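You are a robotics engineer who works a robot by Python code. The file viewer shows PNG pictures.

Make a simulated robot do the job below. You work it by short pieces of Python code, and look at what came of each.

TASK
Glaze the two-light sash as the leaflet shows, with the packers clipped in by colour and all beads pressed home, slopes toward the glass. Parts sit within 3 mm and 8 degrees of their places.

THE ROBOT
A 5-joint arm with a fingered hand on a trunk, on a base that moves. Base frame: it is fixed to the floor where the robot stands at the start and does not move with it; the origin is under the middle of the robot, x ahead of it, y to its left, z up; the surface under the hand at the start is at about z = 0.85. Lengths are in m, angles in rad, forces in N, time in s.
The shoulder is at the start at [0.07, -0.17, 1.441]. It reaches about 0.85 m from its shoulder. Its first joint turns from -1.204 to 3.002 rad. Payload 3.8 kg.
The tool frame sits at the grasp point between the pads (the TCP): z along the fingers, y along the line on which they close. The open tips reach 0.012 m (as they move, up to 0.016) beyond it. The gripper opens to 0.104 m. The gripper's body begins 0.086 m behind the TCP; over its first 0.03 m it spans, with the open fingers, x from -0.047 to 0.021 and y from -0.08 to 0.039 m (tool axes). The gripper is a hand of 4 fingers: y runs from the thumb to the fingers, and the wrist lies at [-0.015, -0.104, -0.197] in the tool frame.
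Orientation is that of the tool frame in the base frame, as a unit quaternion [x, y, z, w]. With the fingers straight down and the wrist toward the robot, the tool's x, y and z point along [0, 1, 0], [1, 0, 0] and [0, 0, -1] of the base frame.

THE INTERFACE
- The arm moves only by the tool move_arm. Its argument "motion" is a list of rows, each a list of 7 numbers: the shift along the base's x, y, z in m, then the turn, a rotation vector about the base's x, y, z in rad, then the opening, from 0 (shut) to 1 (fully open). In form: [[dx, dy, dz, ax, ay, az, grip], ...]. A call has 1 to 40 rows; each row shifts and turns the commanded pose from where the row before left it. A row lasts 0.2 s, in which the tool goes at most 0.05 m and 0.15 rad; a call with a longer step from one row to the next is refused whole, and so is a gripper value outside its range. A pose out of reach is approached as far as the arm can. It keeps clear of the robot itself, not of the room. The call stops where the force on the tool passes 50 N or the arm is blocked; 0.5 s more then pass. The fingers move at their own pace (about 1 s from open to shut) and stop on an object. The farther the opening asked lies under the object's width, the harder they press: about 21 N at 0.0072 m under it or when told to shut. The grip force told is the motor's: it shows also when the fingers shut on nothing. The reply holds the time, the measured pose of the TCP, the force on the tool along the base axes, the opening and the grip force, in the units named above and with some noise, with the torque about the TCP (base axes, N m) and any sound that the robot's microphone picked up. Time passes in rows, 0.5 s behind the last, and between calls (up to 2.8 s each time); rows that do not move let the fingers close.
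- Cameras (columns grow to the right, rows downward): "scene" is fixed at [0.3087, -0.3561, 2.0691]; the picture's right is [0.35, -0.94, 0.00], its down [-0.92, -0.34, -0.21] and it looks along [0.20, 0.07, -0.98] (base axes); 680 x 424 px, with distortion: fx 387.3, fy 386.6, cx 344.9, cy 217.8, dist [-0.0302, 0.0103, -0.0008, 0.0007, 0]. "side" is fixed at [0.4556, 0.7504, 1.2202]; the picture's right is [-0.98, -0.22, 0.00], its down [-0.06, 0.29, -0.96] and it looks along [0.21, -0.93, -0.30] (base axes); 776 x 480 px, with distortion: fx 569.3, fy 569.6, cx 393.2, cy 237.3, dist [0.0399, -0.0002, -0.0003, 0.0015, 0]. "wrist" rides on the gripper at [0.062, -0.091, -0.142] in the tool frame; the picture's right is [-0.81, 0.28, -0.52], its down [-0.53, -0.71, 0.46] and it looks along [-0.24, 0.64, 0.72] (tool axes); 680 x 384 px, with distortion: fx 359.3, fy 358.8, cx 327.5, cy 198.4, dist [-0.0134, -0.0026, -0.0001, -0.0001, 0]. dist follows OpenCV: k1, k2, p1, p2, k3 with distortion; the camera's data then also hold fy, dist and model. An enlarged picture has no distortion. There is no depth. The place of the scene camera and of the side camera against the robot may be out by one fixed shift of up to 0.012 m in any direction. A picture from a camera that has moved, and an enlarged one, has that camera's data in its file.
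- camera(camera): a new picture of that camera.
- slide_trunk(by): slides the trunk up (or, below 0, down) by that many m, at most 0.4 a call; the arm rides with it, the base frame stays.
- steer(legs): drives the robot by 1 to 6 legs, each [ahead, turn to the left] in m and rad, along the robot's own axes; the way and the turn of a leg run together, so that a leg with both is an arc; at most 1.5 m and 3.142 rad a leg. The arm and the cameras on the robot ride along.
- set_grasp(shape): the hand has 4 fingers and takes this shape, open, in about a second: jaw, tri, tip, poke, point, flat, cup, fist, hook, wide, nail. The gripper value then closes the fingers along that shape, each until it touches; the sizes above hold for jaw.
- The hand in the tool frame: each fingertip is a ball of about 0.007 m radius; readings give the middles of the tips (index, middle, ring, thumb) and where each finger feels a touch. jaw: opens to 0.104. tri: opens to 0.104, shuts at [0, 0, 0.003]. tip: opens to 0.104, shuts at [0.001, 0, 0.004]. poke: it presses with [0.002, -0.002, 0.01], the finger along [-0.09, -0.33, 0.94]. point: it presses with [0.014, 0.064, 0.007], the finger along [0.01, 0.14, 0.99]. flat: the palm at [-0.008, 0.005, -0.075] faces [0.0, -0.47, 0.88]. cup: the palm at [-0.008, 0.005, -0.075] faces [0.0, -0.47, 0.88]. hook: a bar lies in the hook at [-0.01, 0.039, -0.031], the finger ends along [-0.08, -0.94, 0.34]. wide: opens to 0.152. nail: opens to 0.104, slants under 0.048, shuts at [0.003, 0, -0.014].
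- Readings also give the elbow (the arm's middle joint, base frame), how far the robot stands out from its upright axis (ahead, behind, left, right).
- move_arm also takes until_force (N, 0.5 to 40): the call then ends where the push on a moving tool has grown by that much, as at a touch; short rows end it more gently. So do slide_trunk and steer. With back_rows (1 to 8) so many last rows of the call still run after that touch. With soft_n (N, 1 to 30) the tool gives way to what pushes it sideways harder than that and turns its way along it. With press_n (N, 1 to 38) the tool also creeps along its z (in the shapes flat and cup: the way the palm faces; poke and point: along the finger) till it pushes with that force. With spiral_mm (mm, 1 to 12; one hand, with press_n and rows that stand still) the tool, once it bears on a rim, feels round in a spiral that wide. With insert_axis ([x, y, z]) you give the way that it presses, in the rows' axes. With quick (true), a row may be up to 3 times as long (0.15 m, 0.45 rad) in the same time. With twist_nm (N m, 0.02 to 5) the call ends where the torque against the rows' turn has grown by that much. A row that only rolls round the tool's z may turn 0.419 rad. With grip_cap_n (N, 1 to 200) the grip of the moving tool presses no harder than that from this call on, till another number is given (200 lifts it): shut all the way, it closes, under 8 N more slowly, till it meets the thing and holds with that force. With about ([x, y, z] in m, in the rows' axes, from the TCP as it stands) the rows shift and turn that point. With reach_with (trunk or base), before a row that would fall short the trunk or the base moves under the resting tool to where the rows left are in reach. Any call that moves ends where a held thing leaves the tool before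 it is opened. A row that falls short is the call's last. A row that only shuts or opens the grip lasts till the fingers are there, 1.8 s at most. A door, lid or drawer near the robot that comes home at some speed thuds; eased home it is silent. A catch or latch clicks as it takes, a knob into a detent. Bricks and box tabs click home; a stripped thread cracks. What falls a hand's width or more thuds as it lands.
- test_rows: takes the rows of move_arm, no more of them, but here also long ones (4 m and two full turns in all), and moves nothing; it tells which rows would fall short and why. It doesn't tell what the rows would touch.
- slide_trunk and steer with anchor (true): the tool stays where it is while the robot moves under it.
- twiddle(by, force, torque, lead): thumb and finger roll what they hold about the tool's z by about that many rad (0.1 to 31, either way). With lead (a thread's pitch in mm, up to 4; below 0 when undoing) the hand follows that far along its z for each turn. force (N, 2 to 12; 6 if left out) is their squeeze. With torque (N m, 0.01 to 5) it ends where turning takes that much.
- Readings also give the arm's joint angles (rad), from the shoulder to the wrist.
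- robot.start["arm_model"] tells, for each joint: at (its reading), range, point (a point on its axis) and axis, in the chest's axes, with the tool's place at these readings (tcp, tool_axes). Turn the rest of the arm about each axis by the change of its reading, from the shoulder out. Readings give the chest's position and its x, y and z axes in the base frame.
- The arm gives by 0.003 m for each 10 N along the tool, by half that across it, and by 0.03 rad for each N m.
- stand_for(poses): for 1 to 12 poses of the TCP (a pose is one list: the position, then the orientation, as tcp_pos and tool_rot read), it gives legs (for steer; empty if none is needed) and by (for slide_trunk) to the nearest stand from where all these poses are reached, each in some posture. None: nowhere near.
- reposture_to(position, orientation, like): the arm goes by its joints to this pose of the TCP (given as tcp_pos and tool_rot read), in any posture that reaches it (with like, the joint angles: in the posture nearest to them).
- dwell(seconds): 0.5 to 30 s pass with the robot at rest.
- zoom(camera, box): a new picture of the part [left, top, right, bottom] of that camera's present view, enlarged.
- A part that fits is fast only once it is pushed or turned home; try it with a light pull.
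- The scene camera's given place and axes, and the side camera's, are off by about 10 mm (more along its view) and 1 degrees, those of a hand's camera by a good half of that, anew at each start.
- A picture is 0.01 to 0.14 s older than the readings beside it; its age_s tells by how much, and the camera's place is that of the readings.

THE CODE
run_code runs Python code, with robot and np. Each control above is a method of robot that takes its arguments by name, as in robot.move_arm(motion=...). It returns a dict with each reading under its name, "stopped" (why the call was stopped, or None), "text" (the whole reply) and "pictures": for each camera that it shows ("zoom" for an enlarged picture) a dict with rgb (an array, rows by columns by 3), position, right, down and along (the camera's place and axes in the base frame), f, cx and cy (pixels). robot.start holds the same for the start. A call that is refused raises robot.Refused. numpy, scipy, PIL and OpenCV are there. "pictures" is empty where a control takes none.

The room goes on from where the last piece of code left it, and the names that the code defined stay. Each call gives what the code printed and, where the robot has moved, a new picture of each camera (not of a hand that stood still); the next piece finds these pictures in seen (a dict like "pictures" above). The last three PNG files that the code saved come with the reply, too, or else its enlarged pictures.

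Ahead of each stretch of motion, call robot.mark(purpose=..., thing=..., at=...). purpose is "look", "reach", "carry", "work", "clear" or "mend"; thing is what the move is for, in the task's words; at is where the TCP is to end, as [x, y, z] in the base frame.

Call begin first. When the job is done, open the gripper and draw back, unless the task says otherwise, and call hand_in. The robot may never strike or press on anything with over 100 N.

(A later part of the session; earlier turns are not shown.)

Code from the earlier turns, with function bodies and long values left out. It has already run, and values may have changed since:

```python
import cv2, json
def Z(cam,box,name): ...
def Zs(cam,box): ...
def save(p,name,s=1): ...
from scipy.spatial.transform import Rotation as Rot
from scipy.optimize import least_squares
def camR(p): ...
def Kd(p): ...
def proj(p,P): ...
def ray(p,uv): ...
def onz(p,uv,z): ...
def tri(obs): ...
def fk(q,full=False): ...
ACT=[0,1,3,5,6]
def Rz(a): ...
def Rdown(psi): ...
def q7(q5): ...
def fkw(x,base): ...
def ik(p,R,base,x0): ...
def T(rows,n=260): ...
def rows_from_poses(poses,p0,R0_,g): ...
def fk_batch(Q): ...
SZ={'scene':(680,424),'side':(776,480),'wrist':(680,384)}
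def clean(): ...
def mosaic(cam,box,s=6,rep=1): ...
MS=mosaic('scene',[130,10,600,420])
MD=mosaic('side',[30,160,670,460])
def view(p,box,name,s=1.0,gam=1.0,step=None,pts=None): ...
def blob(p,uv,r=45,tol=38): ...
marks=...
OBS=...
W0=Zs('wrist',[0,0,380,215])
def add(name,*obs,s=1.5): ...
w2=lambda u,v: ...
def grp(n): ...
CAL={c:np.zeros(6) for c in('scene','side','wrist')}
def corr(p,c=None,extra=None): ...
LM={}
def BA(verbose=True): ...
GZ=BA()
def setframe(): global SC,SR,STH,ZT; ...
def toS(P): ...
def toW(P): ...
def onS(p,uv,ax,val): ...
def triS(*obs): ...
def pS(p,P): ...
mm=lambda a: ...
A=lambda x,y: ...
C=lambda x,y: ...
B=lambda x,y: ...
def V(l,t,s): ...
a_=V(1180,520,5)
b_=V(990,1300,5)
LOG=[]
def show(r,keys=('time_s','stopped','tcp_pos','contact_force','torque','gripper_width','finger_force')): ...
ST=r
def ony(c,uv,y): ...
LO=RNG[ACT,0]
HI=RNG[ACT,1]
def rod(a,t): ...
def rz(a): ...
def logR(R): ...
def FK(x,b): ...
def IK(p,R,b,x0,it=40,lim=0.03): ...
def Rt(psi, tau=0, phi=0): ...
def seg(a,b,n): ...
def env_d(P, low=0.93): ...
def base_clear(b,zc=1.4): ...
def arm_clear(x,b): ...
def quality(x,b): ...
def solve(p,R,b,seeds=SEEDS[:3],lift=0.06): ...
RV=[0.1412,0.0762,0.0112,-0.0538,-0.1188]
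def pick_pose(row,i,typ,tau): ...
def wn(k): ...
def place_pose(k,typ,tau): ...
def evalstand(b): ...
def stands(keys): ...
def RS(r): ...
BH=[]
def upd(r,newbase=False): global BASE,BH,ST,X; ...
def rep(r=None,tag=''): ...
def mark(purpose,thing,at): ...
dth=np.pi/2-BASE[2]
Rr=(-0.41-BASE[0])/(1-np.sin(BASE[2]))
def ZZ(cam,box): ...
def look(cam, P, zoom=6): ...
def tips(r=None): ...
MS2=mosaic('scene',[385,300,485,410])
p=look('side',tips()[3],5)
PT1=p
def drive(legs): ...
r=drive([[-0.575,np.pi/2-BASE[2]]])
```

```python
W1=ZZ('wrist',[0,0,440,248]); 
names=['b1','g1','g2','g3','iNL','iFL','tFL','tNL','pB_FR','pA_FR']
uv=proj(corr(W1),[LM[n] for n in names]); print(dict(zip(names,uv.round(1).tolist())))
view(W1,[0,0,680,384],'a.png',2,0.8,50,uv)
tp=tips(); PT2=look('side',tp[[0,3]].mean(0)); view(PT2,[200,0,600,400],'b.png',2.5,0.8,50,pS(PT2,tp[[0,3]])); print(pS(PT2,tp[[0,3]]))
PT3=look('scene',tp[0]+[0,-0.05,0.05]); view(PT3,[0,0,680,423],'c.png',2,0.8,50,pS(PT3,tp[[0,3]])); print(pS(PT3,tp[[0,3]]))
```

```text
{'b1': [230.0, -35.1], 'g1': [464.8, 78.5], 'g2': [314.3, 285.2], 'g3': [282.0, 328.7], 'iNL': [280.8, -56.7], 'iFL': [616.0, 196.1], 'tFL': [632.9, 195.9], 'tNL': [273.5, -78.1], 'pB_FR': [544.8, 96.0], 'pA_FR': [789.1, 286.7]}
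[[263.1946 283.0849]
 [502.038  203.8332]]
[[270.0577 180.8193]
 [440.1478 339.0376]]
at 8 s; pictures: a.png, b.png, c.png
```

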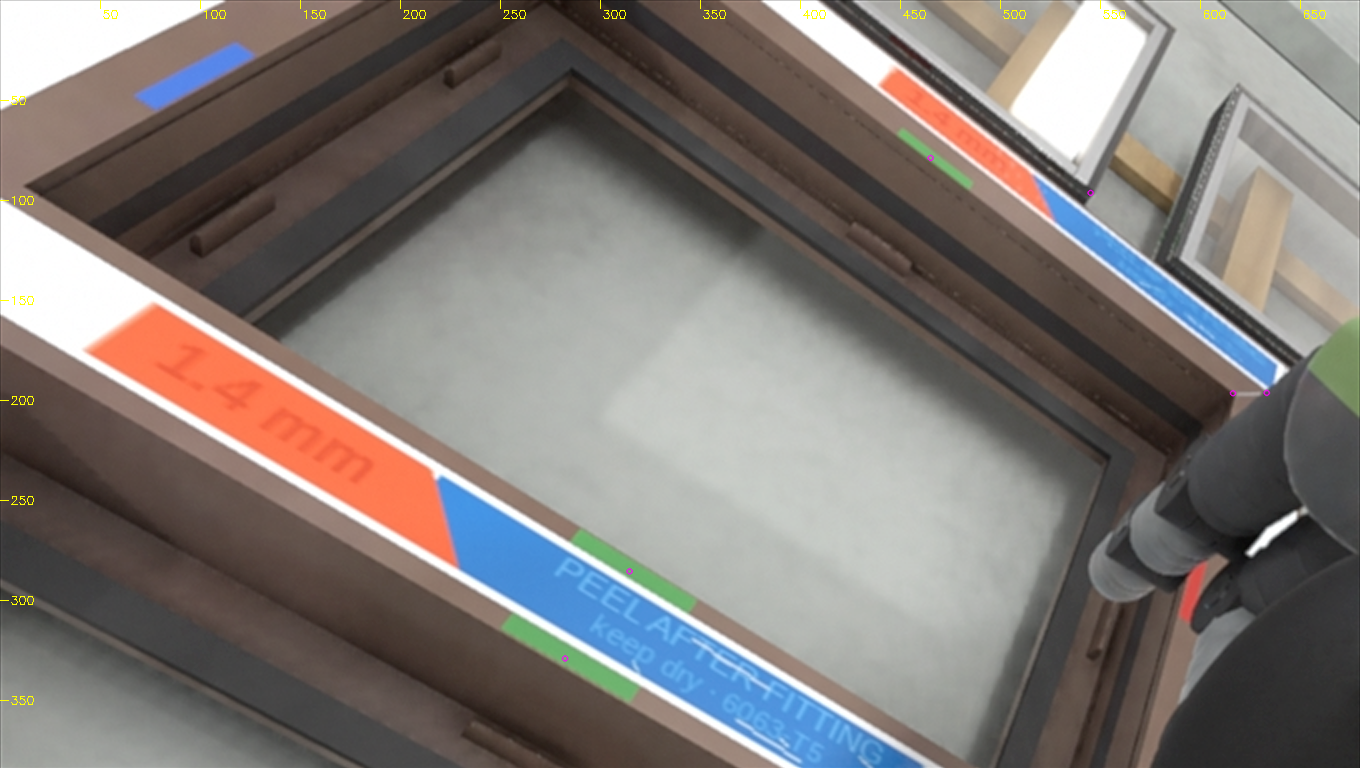

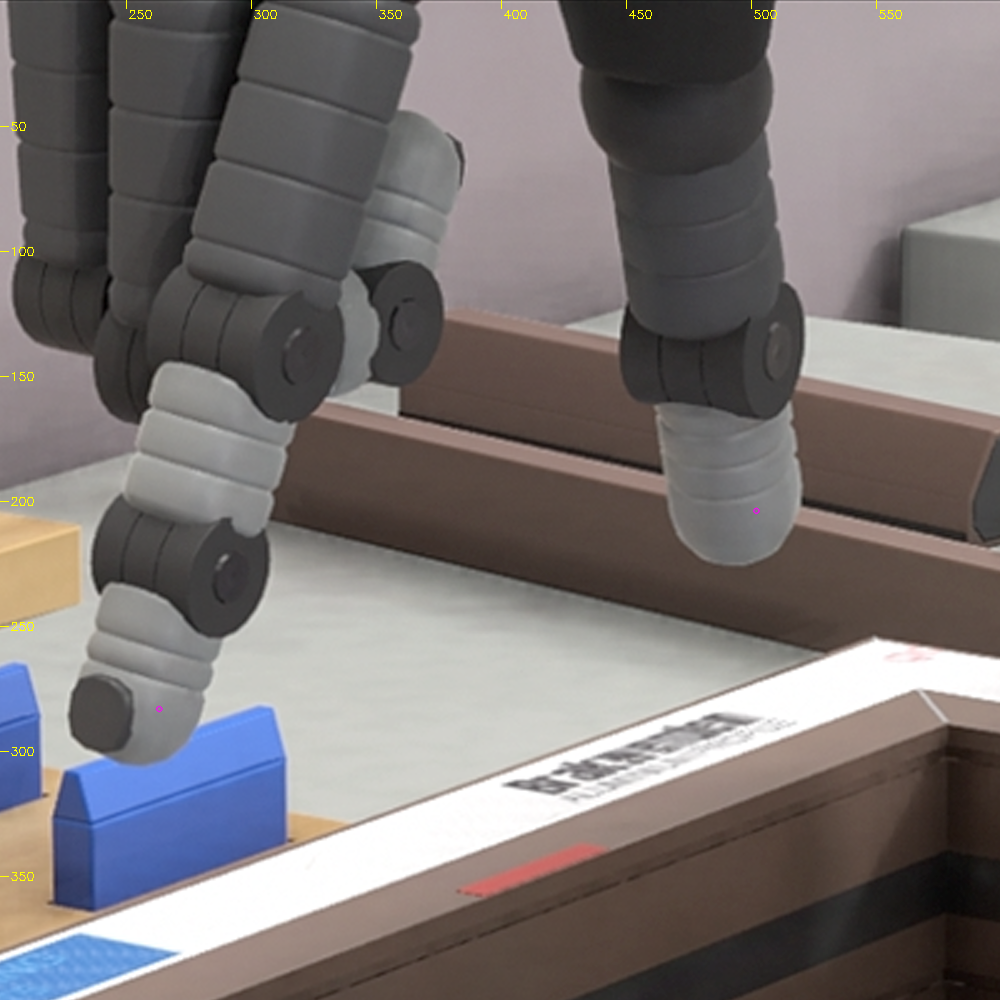

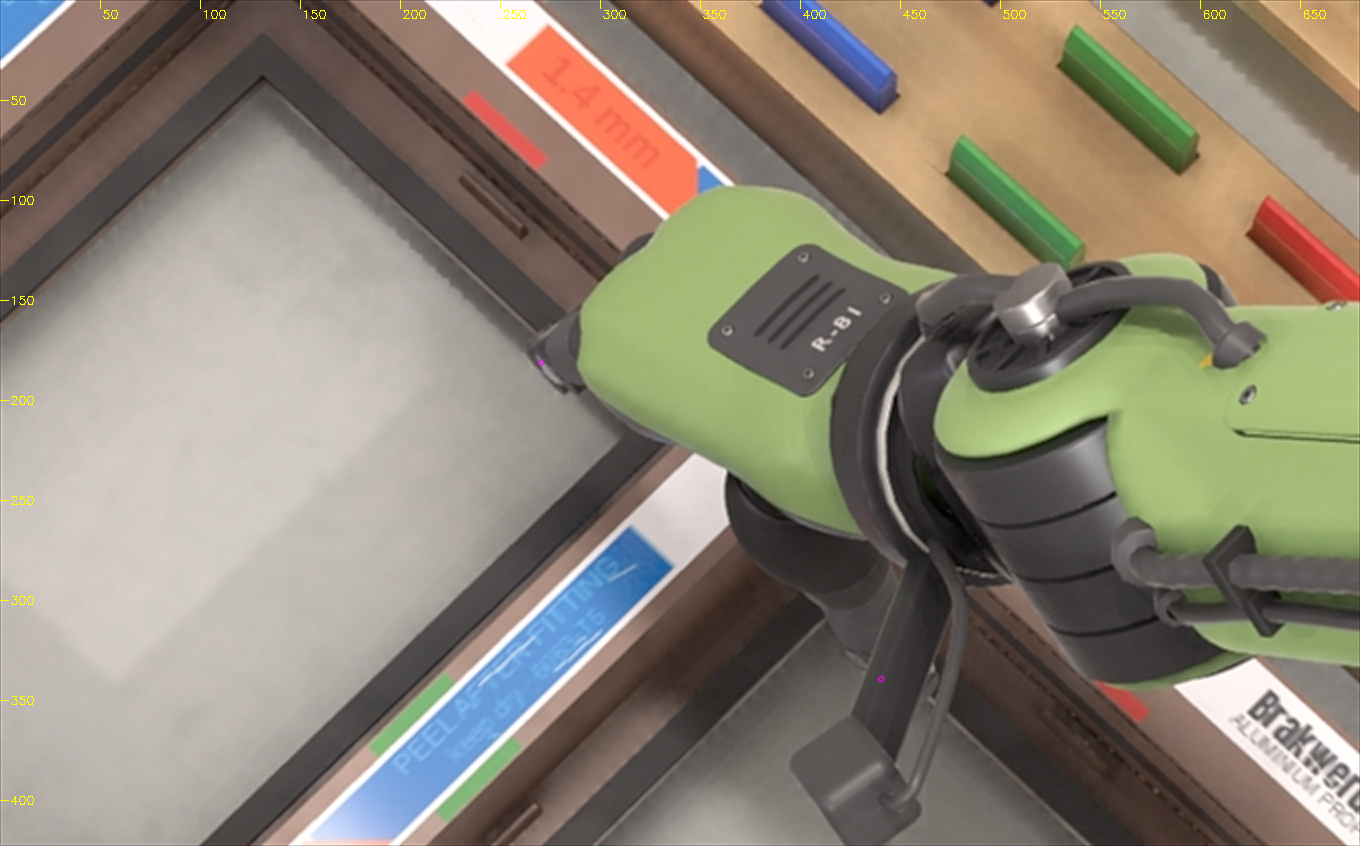

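```python
STN=[]
def station(r=None):
    r=r or ST; STN.append(dict(p=np.array(r['tcp_pos']),R=Rot.from_quat(r['tool_rot']).as_matrix(),tips=np.array(r['fingertips']))); return len(STN)-1
s0=station(robot.start); s1=station(LOG[1]); s2=station(); W0['st']=s0; W1['st']=s2
TOBS=[(s0,MD,(3060,86),0,.001),(s0,MD,(3411,91),3,.001),(s1,PT1,(360.5,235),3,.0008),(s2,PT2,(257,282.3),0,.0008),(s2,PT2,(493.8,200.2),3,.0008)]
for n,a,b in(('s1',(1651,1784),(727,330)),('s2',(1708,1805),(803,257)),('s3',(1638,1845),(808,373)),('s4',(1696,1867),(885,298))):
    TOBS+=[(s0,MS,a,n,.0003),(s2,PT3,w2(*b),n,.0003)]
for n,uv in(('b2',(97,38)),('g1',(467,78)),('g2',(317,285)),('g3',(285,329))): add(n,(W1,blob(W1,uv,tol=25)[0]),s=.7)
add('iFL',(W1,w2(1234,395)));add('tFL',(W1,w2(1268,394)));add('pA_NL',(W1,w2(1239,85)));add('pB_FL',(W1,w2(1174,29)))
TL={'s1':np.array([0,0.01,-0.11]),'s2':np.array([-.03,0.01,-0.11]),'s3':np.array([0,-0.02,-0.12]),'s4':np.array([-.03,-0.02,-0.12])}
ZK=[('top',0.918,0.01)]; ZT_OBS=[]
def BA(verbose=True):
    names=sorted({o[0] for o in OBS}); gs=['top','pane','bead']; tn=sorted(TL); ns=len(STN)
    pics={id(o[1]):o[1] for o in OBS}; pics.update({id(k[1]):k[1] for k in TOBS})
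    for n in names:
        if n not in LM: LM[n]=tri([(corr(o[1]),o[2]) for o in OBS if o[0]==n])[0]
    x0=np.r_[CAL['scene'],CAL['side'],CAL['wrist'],GZ,np.zeros(6*ns),np.ravel([TL[n] for n in tn]),np.ravel([LM[n] for n in names])]
    i1=21+6*ns;i2=i1+3*len(tn)
    byp={k:[o for o in OBS if id(o[1])==k] for k in pics}; ni={n:i for i,n in enumerate(names)}
    def f(x,rep=False):
        cal=dict(scene=x[:6],side=x[6:12],wrist=x[12:18]); gz=dict(zip(gs,x[18:21]))
        ex=x[21:i1].reshape(-1,6); tl=dict(zip(tn,x[i1:i2].reshape(-1,3))); X=x[i2:].reshape(-1,3); r=[]; cp={}
        for k,p in pics.items():
            e=None
            if p['cam']=='wrist':
                e=ex[p['st']].copy(); e[:3]+=np.cross(e[3:],p['position']-STN[p['st']]['p'])
            cp[k]=corr(p,cal[p['cam']],e); os_=byp[k]
            if not os_: continue
            d=proj(cp[k],X[[ni[o[0]] for o in os_]])-np.array([o[2] for o in os_])
            r.append((d/np.array([o[3] for o in os_])[:,None]).ravel())
            if rep: print(p['cam'],len(os_),'rms px',np.sqrt((d**2).mean()).round(2),[(o[0],dd.round(1)) for o,dd in zip(os_,d) if np.linalg.norm(dd)>2.5*o[3]])
        for si,p,uv,n,s in TOBS:
            a=STN[si]; t=a['R']@(tl[n] if isinstance(n,str) else a['tips'][n]); Xk=a['p']+ex[si,:3]+t+np.cross(ex[si,3:],t)
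            c=cp[id(p)]; d=(proj(c,Xk)[0]-uv)*np.linalg.norm(Xk-c['position'])/c['f']; r.append(d/s)
            if rep: print(si,p['cam'],n,(d*1000).round(1),end='; ')
        r.append([(X[ni[n],2]-gz[grp(n)])/0.0003 for n in names if grp(n)])
        r.append([(gz[g]-z)/s for g,z,s in ZK]); r.append([(tl[n][2]+0.115)/0.02 for n in tn])
        for c in('scene','side'): r.append(cal[c]/np.array([.008,.008,.012,.012,.012,.012]))
        r.append(cal['wrist']/np.array([.004,.004,.006,.007,.007,.007])); r.append((ex/np.array([.0006]*3+[.002]*3)).ravel())
        if rep: print('\nstation offsets',mm(ex))
        return np.concatenate([np.ravel(a) for a in r])
    s=least_squares(f,x0,loss='soft_l1',f_scale=2,x_scale=0.01); x=s.x
    CAL.update(scene=x[:6],side=x[6:12],wrist=x[12:18]); TL.update(zip(tn,x[i1:i2].reshape(-1,3)))
    for n,v in zip(names,x[i2:].reshape(-1,3)): LM[n]=v
    if verbose: f(x,True); print(CAL,x[18:21],TL)
    return x[18:21]
GZ=BA(); setframe(); print(SC,np.degrees(STH),ZT)
for n in sorted(LM): print(n,(toS(LM[n])*1000).round(1),end='; ')
```

```text
scene 44 rms px 0.56 []
side 39 rms px 0.6 []
wrist 13 rms px 0.47 []
wrist 8 rms px 0.42 []
0 side 0 [-0.1 -0.4]; 0 side 3 [0.5 0.4]; 1 side 3 [0.3 0.4]; 2 side 0 [-0.6 -0.5]; 2 side 3 [0.4 0.2]; 0 scene s1 [-0. -0.]; 2 scene s1 [ 0. -0.]; 0 scene s2 [0.1 0.1]; 2 scene s2 [-0.1  0. ]; 0 scene s3 [-0. -0.]; 2 scene s3 [ 0. -0.]; 0 scene s4 [0. 0.]; 2 scene s4 [-0.  0.]; 
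station offsets [[ 0.1 -0.1 -0.1 -0.6  0.7 -0.6]
 [ 0.2  0.   0.3 -0.2  0.1  0.1]
 [-0.2  0.1 -0.  -0.   0.8  1.1]]
{'scene': array([-0.0059,  0.001 ,  0.0095, -0.0024,  0.0011, -0.0017]), 'side': array([ 0.0034,  0.006 ,  0.0094,  0.0031, -0.0018, -0.0085]), 'wrist': array([-0.0041,  0.0019, -0.0078,  0.0074,  0.0073,  0.0017])} [0.9177 0.8996 0.8716] {'s1': array([-0.0049,  0.0008, -0.1069]), 's2': array([-0.0295,  0.001 , -0.106 ]), 's3': array([-0.005 , -0.0242, -0.1252]), 's4': array([-0.0293, -0.0242, -0.1254])}
[ 0.5961 -0.1549  0.    ] -23.801025266145345 0.9176139712647992
b1 [-131.9  158.1  917.7]; b2 [-131.9   61.8  917.6]; b3 [-132.   -61.3  917.7]; b4 [-132.  -157.5  917.8]; cup [ -98.  -522.6  928.3]; dL2 [ 484.4 -490.4  871.5]; dL3 [ 190.1 -542.8  871.7]; dL3l [ 189.3 -286.4  871.6]; dL4 [  32.  -638.1  871.6]; dL4l [  31.6 -381.7  871.6]; dS1 [  -9.1 -341.7  871.6]; dS1b [ 141.9 -321.   871.6]; dS2 [ 485.5 -568.7  871.6]; dS2b [ 336.  -552.9  871.6]; dS3 [ 256.4 -637.6  871.8]; dS4 [-182.1 -658.4  871.7]; dS4b [-171.8 -658.6  871.6]; g1 [ -0.1 207.4 917.8]; g2 [ -0.1  12.6 917.8]; g3 [ -0.2 -12.4 917.7]; g4 [  -0.1 -207.   917.8]; iFL [129.2 204.4 917.6]; iFR [ 129.6 -204.3  917.7]; iNL [-129.5  204.3  917.5]; iNR [-129.2 -204.4  917.5]; oFL [164.9 240.7 917.5]; oFR [ 164.5 -240.3  917.6]; oNL [-164.9  240.4  917.7]; oNR [-165.1 -240.9  917.6]; pA_FL [335.1 456.7 899.6]; pA_FR [335.4 285.3 899.6]; pA_NL [ 95.7 455.8 899.7]; pB_FL [ 54.8 456.9 899.7]; pB_FR [ 55.2 285.2 899.6]; pB_NL [-185.9  456.3  899.7]; pB_NR [-185.2  285.3  899.4]; r1 [132.  110.  917.7]; r2 [ 132.  -109.7  917.7]; tFL [142.5 217.9 917.7]; tFR [ 142.3 -217.4  917.7]; tNL [-142.2  217.6  917.7]; tNR [-142.7 -218.1  917.6]; yFR [ 174.8 -251.2  891.8]; yNR [-176.1 -252.2  889.9];
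at 8 s; pictures: none, as the robot has not moved
```

```python
PH=0.026
def packer_pts(c,yaw=np.pi/2,h=PH,R=None):
    # c = centre of the top ridge; yaw = heading of its length
    L=0.0437/2; prof=[(-.00125,0),(.00125,0),(.0035,-.0073),(.0035,-h),(-.0035,-h),(-.0035,-.0073)]
    P=np.array([[s*L,t,z] for s in(-1,1) for t,z in prof]); return P@(rz(yaw) if R is None else R).T+c
def hull_c(uv):
    M=cv2.moments(cv2.convexHull(uv.astype(np.float32))); return np.array([M['m10'],M['m01']])/M['m00'],M['m00']
def colmask(im,col):
    a=im.astype(float);r,g,b=a[...,0],a[...,1],a[...,2]
    if col=='b': return b>r*1.12
    if col=='g': return g>r*1.0
    return (r>g*1.9)&(r>b*1.7)
zt=triS((MS,a_(120,391)),(MD,B(612,417)))[0][2]/1000; PZ=zt; print(PZ,mm(onS(MD,[B(672,725)],1,0.1623)))
COL='gbgrb'; PK={}
for row,u in(('N',0.2157),('F',0.2598)):
    for i in range(5):
        c=np.array([u,RV[i]*0.9937,zt])
        for it in range(2):
            uv=pS(MS,packer_pts(c,h=0.0197)); c0,ar=hull_c(uv); l,t=(uv.min(0)-8).astype(int); r_,b_2=(uv.max(0)+8).astype(int)
            m=colmask(MS['rgb'][t:b_2,l:r_],COL[i]); n,lab,stt,cen=cv2.connectedComponentsWithStats(m.astype(np.uint8)); k=1+np.argmax(stt[1:,4])
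            c[:2]+=(onS(MS,cen[k]+[l,t],2,zt-.01)-onS(MS,c0,2,zt-.01))[0,:2]
        PK[f'{row}{i}']=c; print(row,i,mm(c),round(ar),stt[k,4])
print('rib b3,b4 top',mm(onS(MS,[b_(226,150),b_(373,296),b_(886,803),b_(1039,951)],2,0.8845)))
print('floor',mm(onS(MD,[A(50,655),A(770,345),A(1110,195)],0,0.1294)),mm(onS(MD,[C(0,266),C(805,457)],1,0.0149)))
print('rib r1 foot',mm(onS(MD,[A(237,622),A(300,635),A(768,436)],2,0.8777)),'g2',mm(onS(MD,[C(762,513),C(797,497)],2,0.8777)))
```

```text
0.9167000000000001 [[212.4 162.3 897.2]]
N 0 [215.3 140.6 916.7] 1746 1804
N 1 [215.2  70.3 916.7] 1767 1798
N 2 [215.2   0.3 916.7] 1787 1845
N 3 [215.1 -70.1 916.7] 1808 1918
N 4 [ 215.2 -139.7  916.7] 1829 1834
F 0 [259.3 140.5 916.7] 1821 1871
F 1 [259.3  70.3 916.7] 1844 1880
F 2 [259.3   0.3 916.7] 1866 1926
F 3 [259.2 -70.1 916.7] 1889 1977
F 4 [ 259.3 -139.9  916.7] 1912 1900
rib b3,b4 top [[-124.6  -51.2  884.5]
 [-124.7  -72.8  884.5]
 [-125.  -147.3  884.5]
 [-124.8 -169.   884.5]]
floor [[129.4 127.6 877.4]
 [129.4  90.7 877.6]
 [129.4  72.5 877.9]] [[ 28.9  14.9 877.5]
 [-10.   14.9 877.6]]
rib r1 foot [[125.8 122.1 877.7]
 [123.1 121.8 877.7]
 [123.1  97.8 877.7]] g2 [[-12.2  21.4 877.7]
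 [-12.4  19.1 877.7]]
at 8 s; pictures: none, as the robot has not moved
```

```python
PLACE={'b1':(-0.1247,0.1579),'b2':(-0.1247,0.0617),'b3':(-0.1247,-0.0616),'b4':(-0.1247,-0.1578),'g1':(0,0.1997),'g2':(0,0.0198),'g3':(0,-0.0198),'g4':(0,-0.1997),'r1':(0.1246,0.1099),'r2':(0.1246,-0.1098)}
upd(ST,True)
GRIP=1.0
def toRows(poses,p0,R0_,grips):
    rows=[];pp,RR=p0,R0_
    for (p,R),g in zip(poses,grips):
        rows.append([float(v) for v in(*(SR@(p-pp)),*(SR@logR(R@RR.T)),g)]); pp,RR=p,R
    return rows
def resample(path,dp=0.04,dr=0.12,nmin=1):
    # path: dense list of x; returns eased subset
    Pz=[FK(x,BASE)[:2] for x in path]
    d=np.array([0]+[max(np.linalg.norm(b[0]-a[0])/dp,np.linalg.norm(logR(b[1]@a[1].T))/dr) for a,b in zip(Pz,Pz[1:])]).cumsum()
    L=d[-1]
    if L<=1: w=np.ones(max(nmin,1))
    else:
        n=max(int(np.ceil(L+1.2)),nmin); w=np.ones(n); w[0]=w[-1]=0.4
    s=np.cumsum(w)/w.sum()*L; path=np.array(path)
    return [np.array([np.interp(t,d,path[:,k]) for k in range(6)]) for t in s] if L>0 else [path[-1]]*len(w)
def jpath(xt,x0=None,via=None,n=60):
    x0=X if x0 is None else x0; xt=np.r_[xt[:5],x0[5]]; t=np.linspace(0,1,n)[:,None]
    if via is None: return x0+(xt-x0)*t
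    v=np.r_[via[:5],x0[5]]; c=2*v-(x0+xt)/2
    return (1-t)**2*x0+2*t*(1-t)*c+t*t*xt
def pathinfo(path):
    P=np.array([FK(x,BASE)[0] for x in path]); return dict(zmin=round(P[:,2].min(),3),zmax=round(P[:,2].max(),3),end=mm(P[-1]),clear=round(min(arm_clear(x,BASE) for x in path[::3]),3))
def run(path,grip=None,dp=0.04,dr=0.12,nmin=1,test=True,tail=0,**kw):
    global GRIP
    xs=resample(path,dp,dr,nmin); g1=GRIP if grip is None else grip; n=len(xs)
    gs=[g1]*n
    rows=toRows([FK(x,BASE)[:2] for x in xs],*FK(path[0],BASE)[:2],gs)+[[0.]*6+[float(g1)]]*tail
    if test:
        t=robot.test_rows(motion=rows)['text']
        if not t.startswith('every'): print('TEST',t[:400]); raise Exception('rows not in reach')
    r=robot.move_arm(motion=rows,**kw); GRIP=g1; upd(r); extra(r); return r
STD=('time_s','tcp_pos','tool_rot','contact_force','torque','gripper_width','finger_force','shape','fingertips','joint angles','elbow','trunk travel','robot x','stands out','chest position','chest axes')
def extra(r):
    for l in r['text'].split('\n'):
        if not l.startswith(STD): print('   >>',l)
def trunk(by,**kw):
    r=robot.slide_trunk(by=float(by),**kw); upd(r); extra(r); return r
TIPM=np.array([0.0008,0,0.003])
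def pick_target(k,typ,tau,d=0.0043,depth=0.0094):
    sg=1 if typ=='P' else -1; R=Rt(90,sg*tau)
    return PK[k]+[sg*d,0,-depth]-R@TIPM,R
pg,Rg=pick_target('N4','P',10); xg,e=IK(pg,Rg,BASE,X); print(xg,e,mm(pg))
path=jpath(xg); print(pathinfo(path))
mark('reach','blue packer',pg)
run(path,grip=0.56); rep(); print(X,ST['fingertips'])
```

```text
[-0.9486  1.3528  0.9976  0.7156  1.4568  1.3714] 6.80468790515638e-08 [ 220.8 -139.7  910.1]
{'zmin': np.float64(0.969), 'zmax': np.float64(0.981), 'end': array([ 220.8, -139.7,  979.2]), 'clear': np.float64(0.091)}
   >> joints allow a turn about the tool's z of: [0.0, 0.0]
 t 10.0 tcp [ 222.7 -139.9  979.4] fk [ 222.3 -139.7  979. ] F [-0.4 -0.5 -0.6] w 0.0586 g 0.0 zc 1.44  
[-0.949  1.354  0.997  0.714  1.457  1.44 ] [[0.0004, 0.0367, 0.0046], [-0.0093, -0.0039, -0.0466], [-0.0248, -0.0065, -0.0551], [0.0004, -0.0371, 0.003]]
at 10 s; pictures: scene, wrist, side
```

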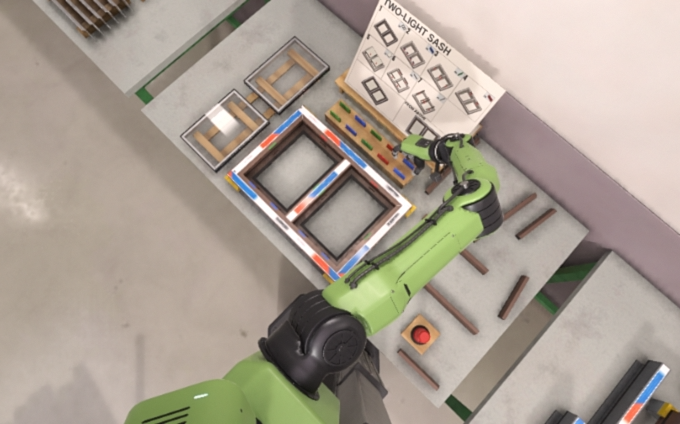

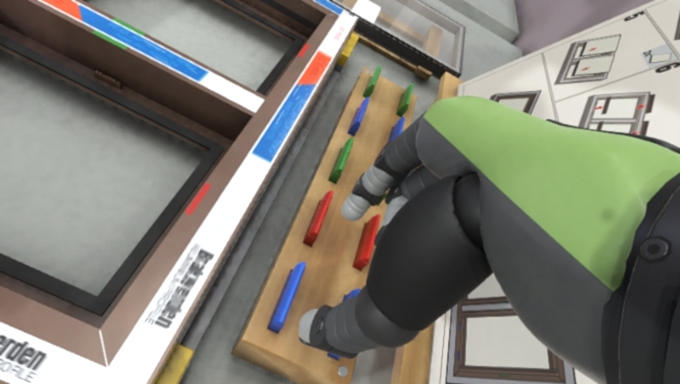

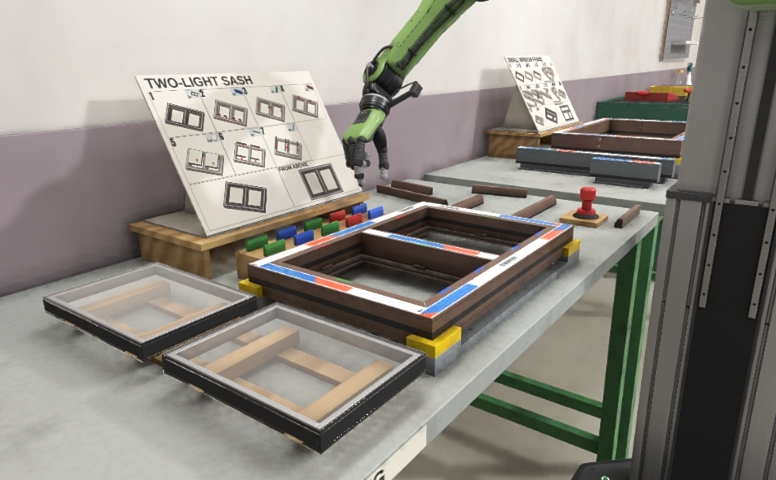

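```python
def circ(p,P,r):
    c=corr(p); d=np.linalg.norm(toW(P)-c['position']); return pS(p,P)[0],c['f']*r/d
def overlay(p,box=None,s=1.5,gam=0.8,balls=(),polys=(),pts=None,step=50):
    H,W=p['rgb'].shape[:2]; box=box or [0,0,W,H]; l,t=box[:2]
    c=view(p,box,None,s,gam,step,None if pts is None else pS(p,pts))
    f=lambda q:(int(round(((q[0]-l+.5)*s-.5)*8)),int(round(((q[1]-t+.5)*s-.5)*8)))
    for P,r in balls:
        q,rr=circ(p,P,r); cv2.circle(c,f(q),int(rr*s*8),(255,0,255),1,cv2.LINE_AA,3)
    for P in polys:
        cv2.polylines(c,[np.array([f(q) for q in pS(p,P)],np.int32)],True,(255,255,0),1,cv2.LINE_AA,3)
    return c
def tipballs(): t=tips(); return [(t[0],.007),(t[3],.008)]
def pk_polys(P): return [P[:6],P[6:],P[[0,6,7,1]],P[[2,8,9,3]],P[[5,11,10,4]]]
W2=ZZ('wrist',[0,100,500,384]); s3=station(); W2['st']=s3
save(overlay(W2,s=2,balls=tipballs(),polys=pk_polys(packer_pts(PK['N4'],h=.0197))+pk_polys(packer_pts(PK['N3'],h=.0197)),pts=toS([LM[n] for n in('r2','iFR','tFR','oFR')])),'a.png')
PT4=look('side',tips()[[0,3]].mean(0)-[0,0,.02]); save(overlay(PT4,[200,50,600,450],s=2.5,balls=tipballs()),'b.png')
PT5=look('scene',tips()[0]+[0,-0.03,0.03]); save(overlay(PT5,s=2,balls=tipballs(),pts=toS(ST['tcp_pos'])+np.array(list(TL.values()))@RS(ST).T),'c.png')
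```

```text
at 10 s; pictures: a.png, b.png, c.png
```

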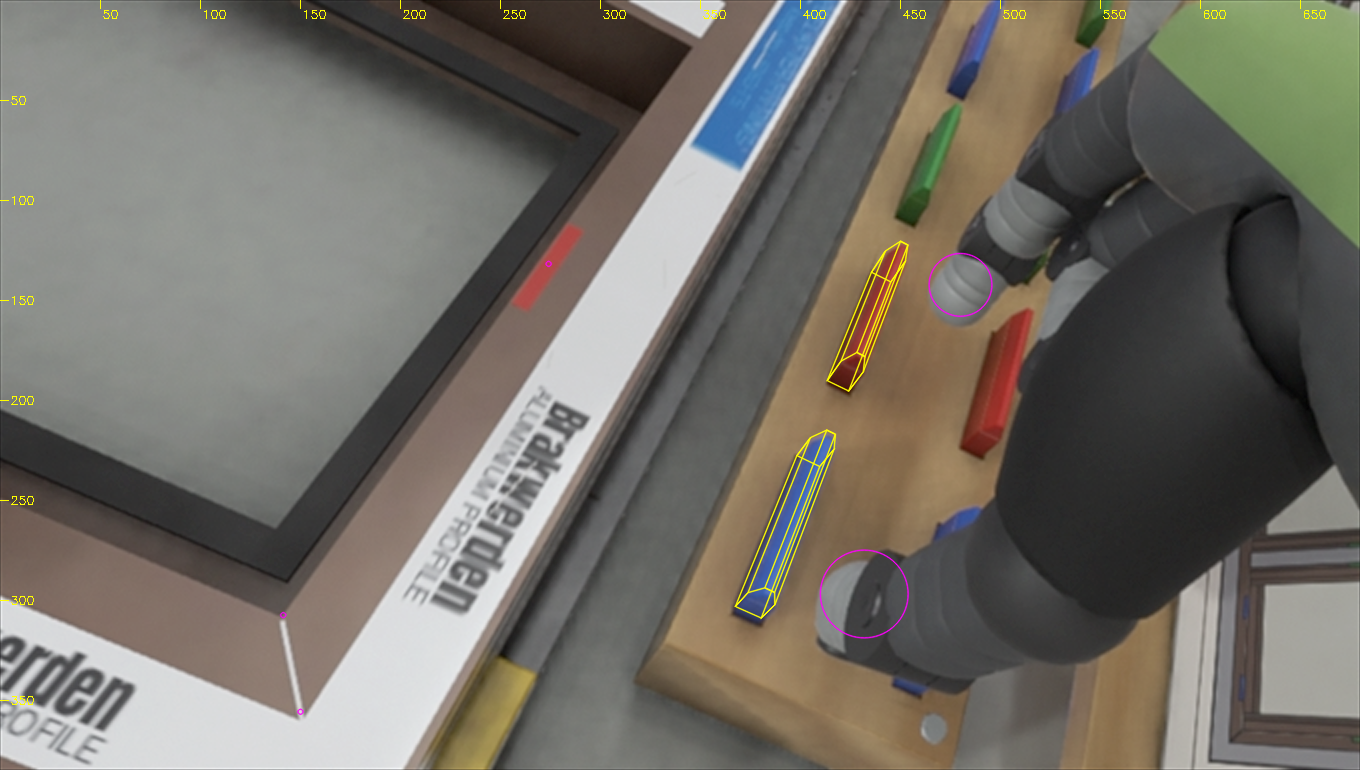

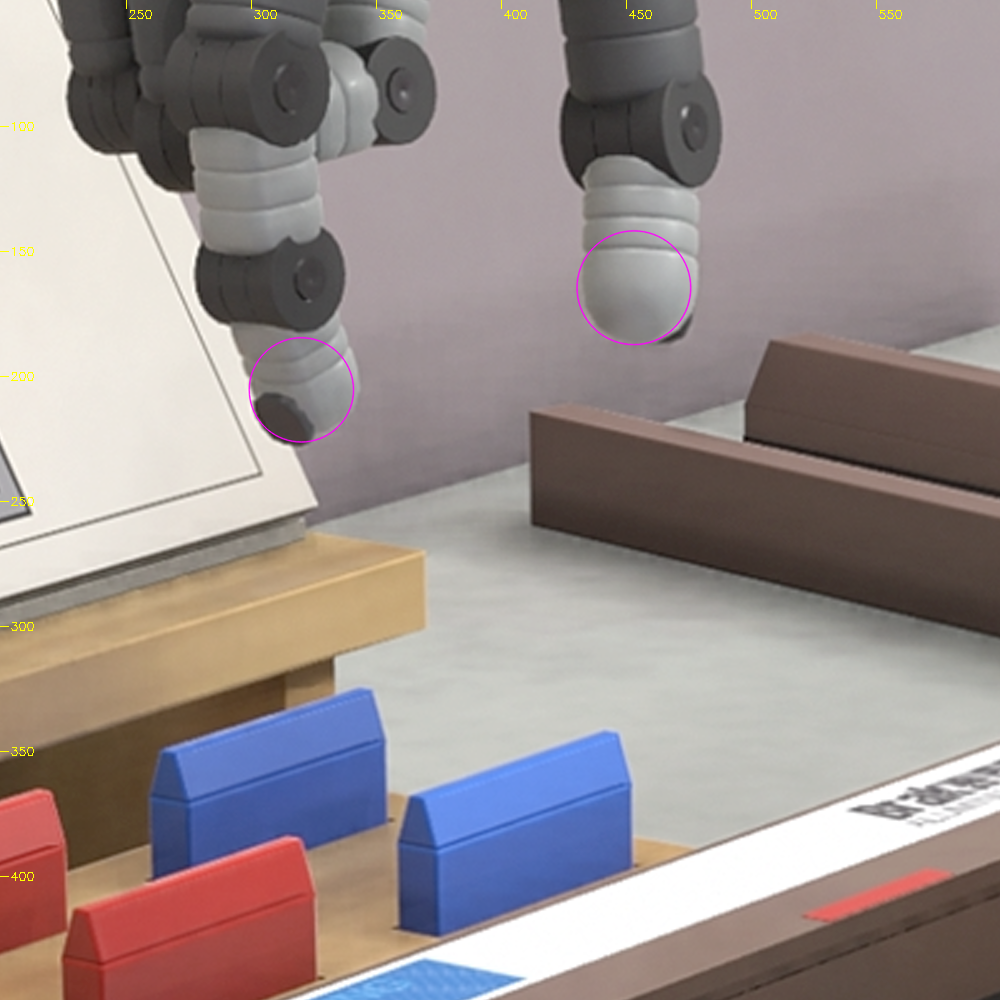

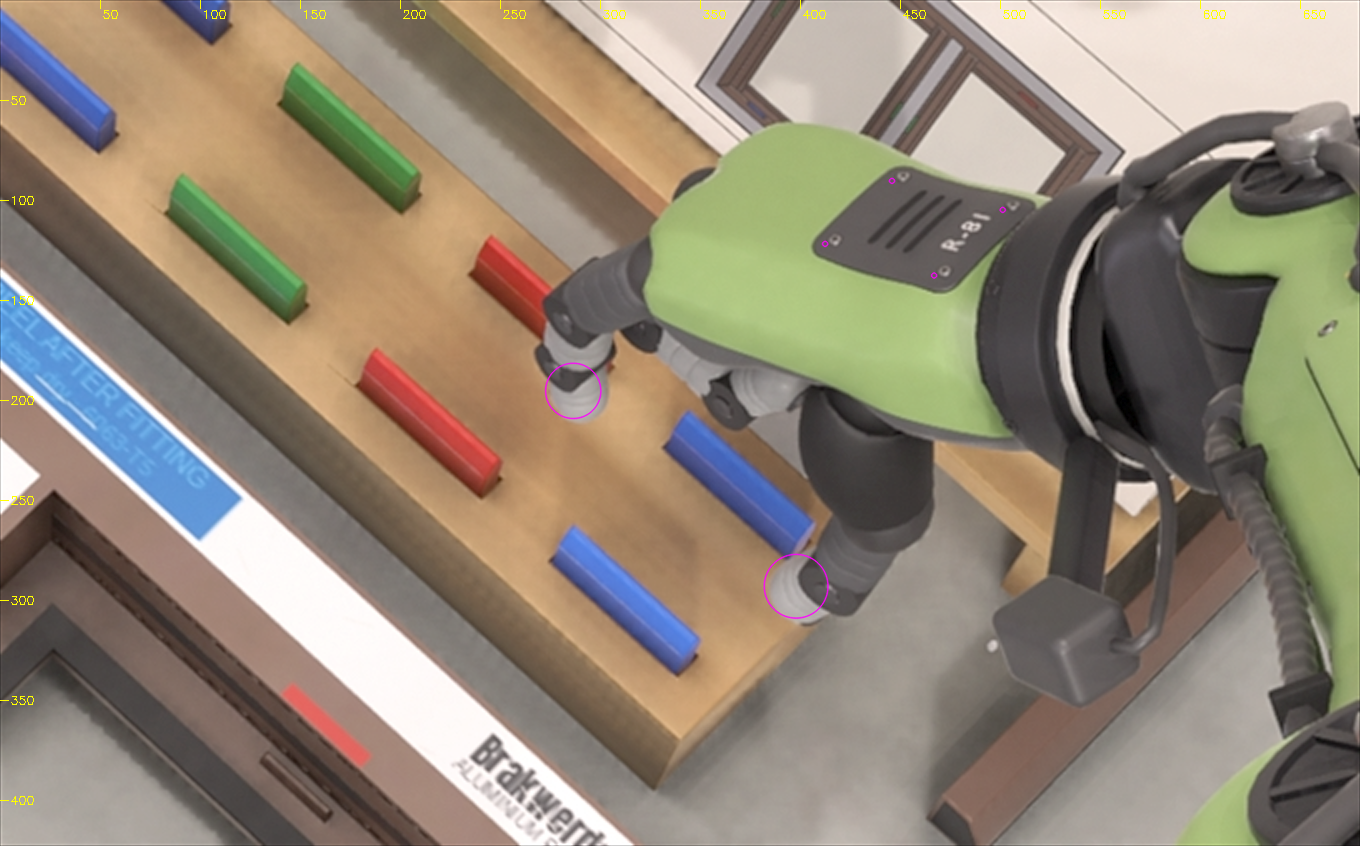

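```python
v25=V(200,50,2.5)
TOBS+=[(s3,PT4,v25(304,392),0,.0007),(s3,PT4,v25(640,286),3,.0007),(s3,PT5,w2(578,393),0,.001),(s3,PT5,w2(801,590),3,.001),(s3,W2,w2(961,293),0,.0008),(s3,W2,w2(861,606),3,.001),(s2,W1,w2(1120,572),0,.0008)]
for n,b in(('s1',(835,240)),('s2',(903,176)),('s3',(944,271)),('s4',(1013,205))): TOBS.append((s3,PT5,w2(*b),n,.0003))
add('r2',(W2,blob(W2,(273,134),tol=18)[0]),s=.8);add('iFR',(W2,w2(283,618)));add('tFR',(W2,w2(301,717)))
GZ=BA(); setframe(); print(SC,np.degrees(STH),ZT)
def remeasure():
    global PZ
    PZ=triS((MS,a_(120,391)),(MD,B(612,417)))[0][2]/1000
    for k in PK:
        c=PK[k].copy(); c[2]=PZ
        for it in range(2):
            uv=pS(MS,packer_pts(c,h=0.0197)); c0,ar=hull_c(uv); l,t=(uv.min(0)-8).astype(int); r_,b_2=(uv.max(0)+8).astype(int)
            m=colmask(MS['rgb'][t:b_2,l:r_],COL[int(k[1])]); n,lab,stt,cen=cv2.connectedComponentsWithStats(m.astype(np.uint8)); j=1+np.argmax(stt[1:,4])
            c[:2]+=(onS(MS,cen[j]+[l,t],2,PZ-.01)-onS(MS,c0,2,PZ-.01))[0,:2]
        PK[k]=c
    L={k:toS(LM[k]) for k in marks}; off=0.0025+0.0048
    ub=np.mean([abs(L[k][0]) for k in('b1','b2','b3','b4','r1','r2')])-off
    for k in('b1','b2','b3','b4'): PLACE[k]=(-ub,L[k][1])
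    for k in('r1','r2'): PLACE[k]=(ub,L[k][1])
    for k in('g1','g2','g3','g4'): PLACE[k]=(0,L[k][1]+wn(k)[1]*off)
    print({k:mm(v).tolist() for k,v in PK.items()}); print({k:mm(v).tolist() for k,v in PLACE.items()})
remeasure(); upd(ST,True); rep()
print(mm(tips()[[0,3]]))
```

```text
scene 44 rms px 0.59 []
side 39 rms px 0.63 []
wrist 13 rms px 0.61 []
wrist 8 rms px 0.35 []
wrist 3 rms px 0.47 []
0 side 0 [0.6 0.1]; 0 side 3 [1.2 0.6]; 1 side 3 [0.2 0.3]; 2 side 0 [-0.5 -0.2]; 2 side 3 [0.7 0.5]; 0 scene s1 [-0.1  0. ]; 2 scene s1 [0.1 0. ]; 0 scene s2 [-0.   0.2]; 2 scene s2 [-0.  -0.1]; 0 scene s3 [-0. -0.]; 2 scene s3 [ 0. -0.]; 0 scene s4 [0. 0.]; 2 scene s4 [-0. -0.]; 3 side 0 [-0.1 -0.4]; 3 side 3 [-0.4  0.3]; 3 scene 0 [ 0.3 -0.1]; 3 scene 3 [ 0.1 -0.2]; 3 wrist 0 [-0.4  0.3]; 3 wrist 3 [ 0.2 -0.1]; 2 wrist 0 [ 0.4 -2.2]; 3 scene s1 [-0.1 -0.1]; 3 scene s2 [-0.1 -0. ]; 3 scene s3 [0. 0.]; 3 scene s4 [0. 0.]; 
station offsets [[-0.  -0.2 -0.2 -0.4  3.   0.9]
 [ 0.2  0.   0.2 -0.1  0.1  0.1]
 [-0.2 -0.1 -0.2 -1.  -0.1  0.6]
 [ 0.1  0.2  0.2  1.8  0.  -1.5]]
{'scene': array([-0.0089,  0.001 ,  0.0103, -0.003 , -0.0005,  0.0001]), 'side': array([ 0.005 ,  0.0057,  0.0089,  0.0032, -0.    , -0.0081]), 'wrist': array([-0.004 , -0.0004, -0.008 ,  0.008 ,  0.0073,  0.0047])} [0.9183 0.9001 0.8723] {'s1': array([-0.0025,  0.0007, -0.1129]), 's2': array([-0.0268,  0.0008, -0.1128]), 's3': array([-0.0025, -0.0241, -0.1314]), 's4': array([-0.0266, -0.0241, -0.132 ])}
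[ 0.596  -0.1537  0.    ] -23.69910992223841 0.9182236489798998
{'N0': [215.1, 140.5, 917.4], 'N1': [215.0, 70.3, 917.4], 'N2': [215.1, 0.4, 917.4], 'N3': [215.0, -70.0, 917.4], 'N4': [215.0, -139.7, 917.4], 'F0': [259.1, 140.4, 917.4], 'F1': [259.1, 70.4, 917.4], 'F2': [259.1, 0.4, 917.4], 'F3': [259.0, -70.0, 917.4], 'F4': [259.1, -140.0, 917.4]}
{'b1': [-124.6, 158.0], 'b2': [-124.6, 61.8], 'b3': [-124.6, -61.2], 'b4': [-124.6, -157.1], 'g1': [0.0, 199.9], 'g2': [0.0, 20.0], 'g3': [0.0, -19.6], 'g4': [0.0, -199.4], 'r1': [124.6, 110.0], 'r2': [124.6, -109.5]}
 t 10.0 tcp [ 223.1 -141.3  979.4] fk [ 223.3 -141.3  979. ] F [-0.4 -0.5 -0.6] w 0.0586 g 0.0 zc 1.44  
[[ 222.  -104.6  975. ]
 [ 222.1 -178.4  976.5]]
at 10 s; pictures: none, as the robot has not moved
```

```python
TIPM=np.array([0.0004,0,0.004])
pg,Rg=pick_target('N4','P',10); print(mm(pg))
d=pg-FK(X,BASE)[0]; d[2]=-0.032
rows=[[float(v) for v in(*(SR@d/4),0,0,0,GRIP)]]*4
r=robot.move_arm(motion=rows); upd(r); extra(r); rep(); print(X,logR(RS(r)@Rg.T))
```

```text
[ 220.4 -139.7  911.9]
   >> out of reach, approached as far as the arm can: row 1 (row 1: the arm can't take that pose from this posture; short by 0.009 m and 0.0 rad)
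   >> joints allow a turn about the tool's z of: [0.0, 0.0]
 t 10.6 tcp [ 223.2 -141.2  979.5] fk [ 223.4 -140.9  979.1] F [-0.4  0.1  1.5] w 0.0586 g 0.1 zc 1.44  
[-0.948  1.354  0.997  0.714  1.457  1.44 ] [ 0.0005 -0.0025 -0.0029]
at 11 s; pictures: scene, wrist, side
```

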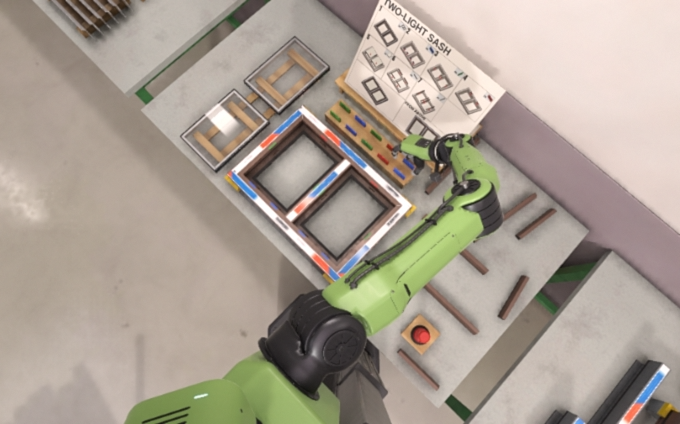

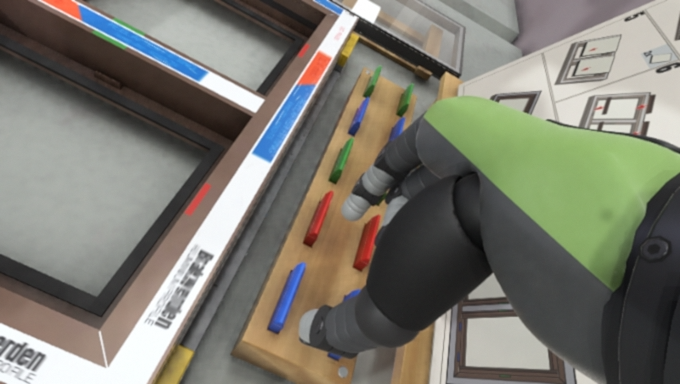

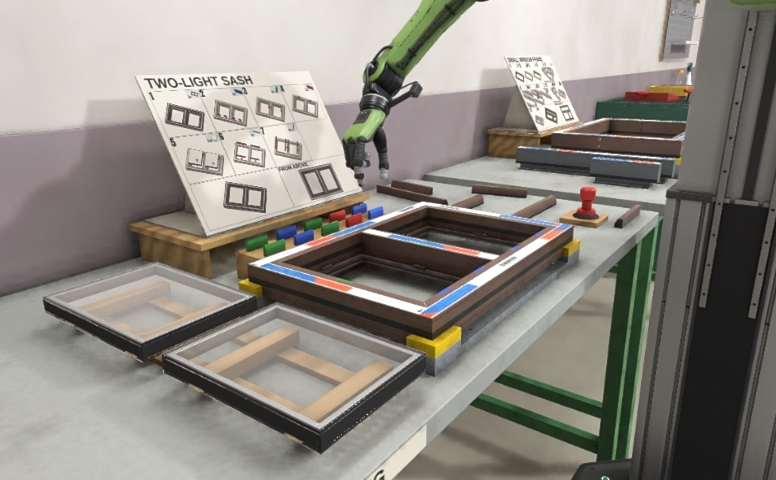

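```python
def ik5(p,R,x0,w=(1,1,1,.02,.02,.02),it=30):
    x=np.array(x0,float); w=np.array(w)
    for i in range(it):
        pp,RR,J,_=FK(x,BASE); e=np.r_[p-pp,logR(R@RR.T)]*w; Jw=J[:,:5]*w[:,None]
        d=np.linalg.solve(Jw.T@Jw+1e-10*np.eye(5),Jw.T@e); x[:5]+=d*min(1,0.3/max(np.abs(d).max(),1e-9)); x[:5]=np.clip(x[:5],LO+.02,HI-.02)
        if np.abs(d).max()<1e-6: break
    return x
def nudge(d,rv=(0,0,0),zfree=False,grip=None,n=1,**kw):
    p,R,_,_=FK(X,BASE); Rn=Rot.from_rotvec(rv).as_matrix()@R
    xt=IK(p+d,Rn,BASE,X)[0] if zfree else ik5(p+np.array(d),Rn,X)
    return run(jpath(xt,n=8),grip=grip,nmin=n,**kw)
def tcp(): return (toS(ST['tcp_pos'])+FK(X,BASE)[0])/2
d=pg-tcp(); d[2]=0; nudge(d,logR(Rg@RS(ST).T),zfree=True); rep()
trunk(pg[2]-tcp()[2]+0.001); rep(); print(mm(tips()[[0,3]]))
def trio(P,polys=(),balls=None,wz=2.2,name='a.png',pts=None):
    global PW,PD,PS_
    balls=tipballs() if balls is None else balls
    PW=look('wrist',P,wz); PD=look('side',P); PS_=look('scene',P)
    def crop(p,hw,hh):
        u,v=pS(p,P)[0]; return [int(u-hw),int(v-hh),int(u+hw),int(v+hh)]
    a=overlay(PW,crop(PW,190,190),s=2,balls=balls,polys=polys,pts=pts,gam=.7)[:760,:760]
    b=overlay(PD,crop(PD,127,127),s=3,balls=balls,polys=polys,pts=pts,gam=.7)[:760,:760]
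    c=overlay(PS_,crop(PS_,76,76),s=5,balls=balls,polys=polys,pts=pts,gam=.7,step=20)[:760,:760]
    print('crops',crop(PW,190,190)[:2],crop(PD,127,127)[:2],crop(PS_,76,76)[:2])
    save(np.hstack([a,b,c]),name)
trio(PK['N4']-[0,0,.005],polys=pk_polys(packer_pts(PK['N4'],h=.0197)))
```

```text
>> joints allow a turn about the tool's z of: [0.0, 0.0]
 t 11.4 tcp [ 220.6 -138.8  978.6] fk [ 220.4 -139.   978.4] F [0.2 0.4 0.9] w 0.0586 g 0.0 zc 1.4398  
 t 12.8 tcp [ 219.5 -139.5  913. ] fk [ 220.  -138.9  913.8] F [-0.2 -0.8  0. ] w 0.0586 g 0.0 zc 1.3755  
[[ 218.4 -102.8  908.5]
 [ 218.6 -176.6  910.1]]
crops [150, 2] [260, 115] [263, 137]
at 13 s; pictures: scene, wrist, side
```

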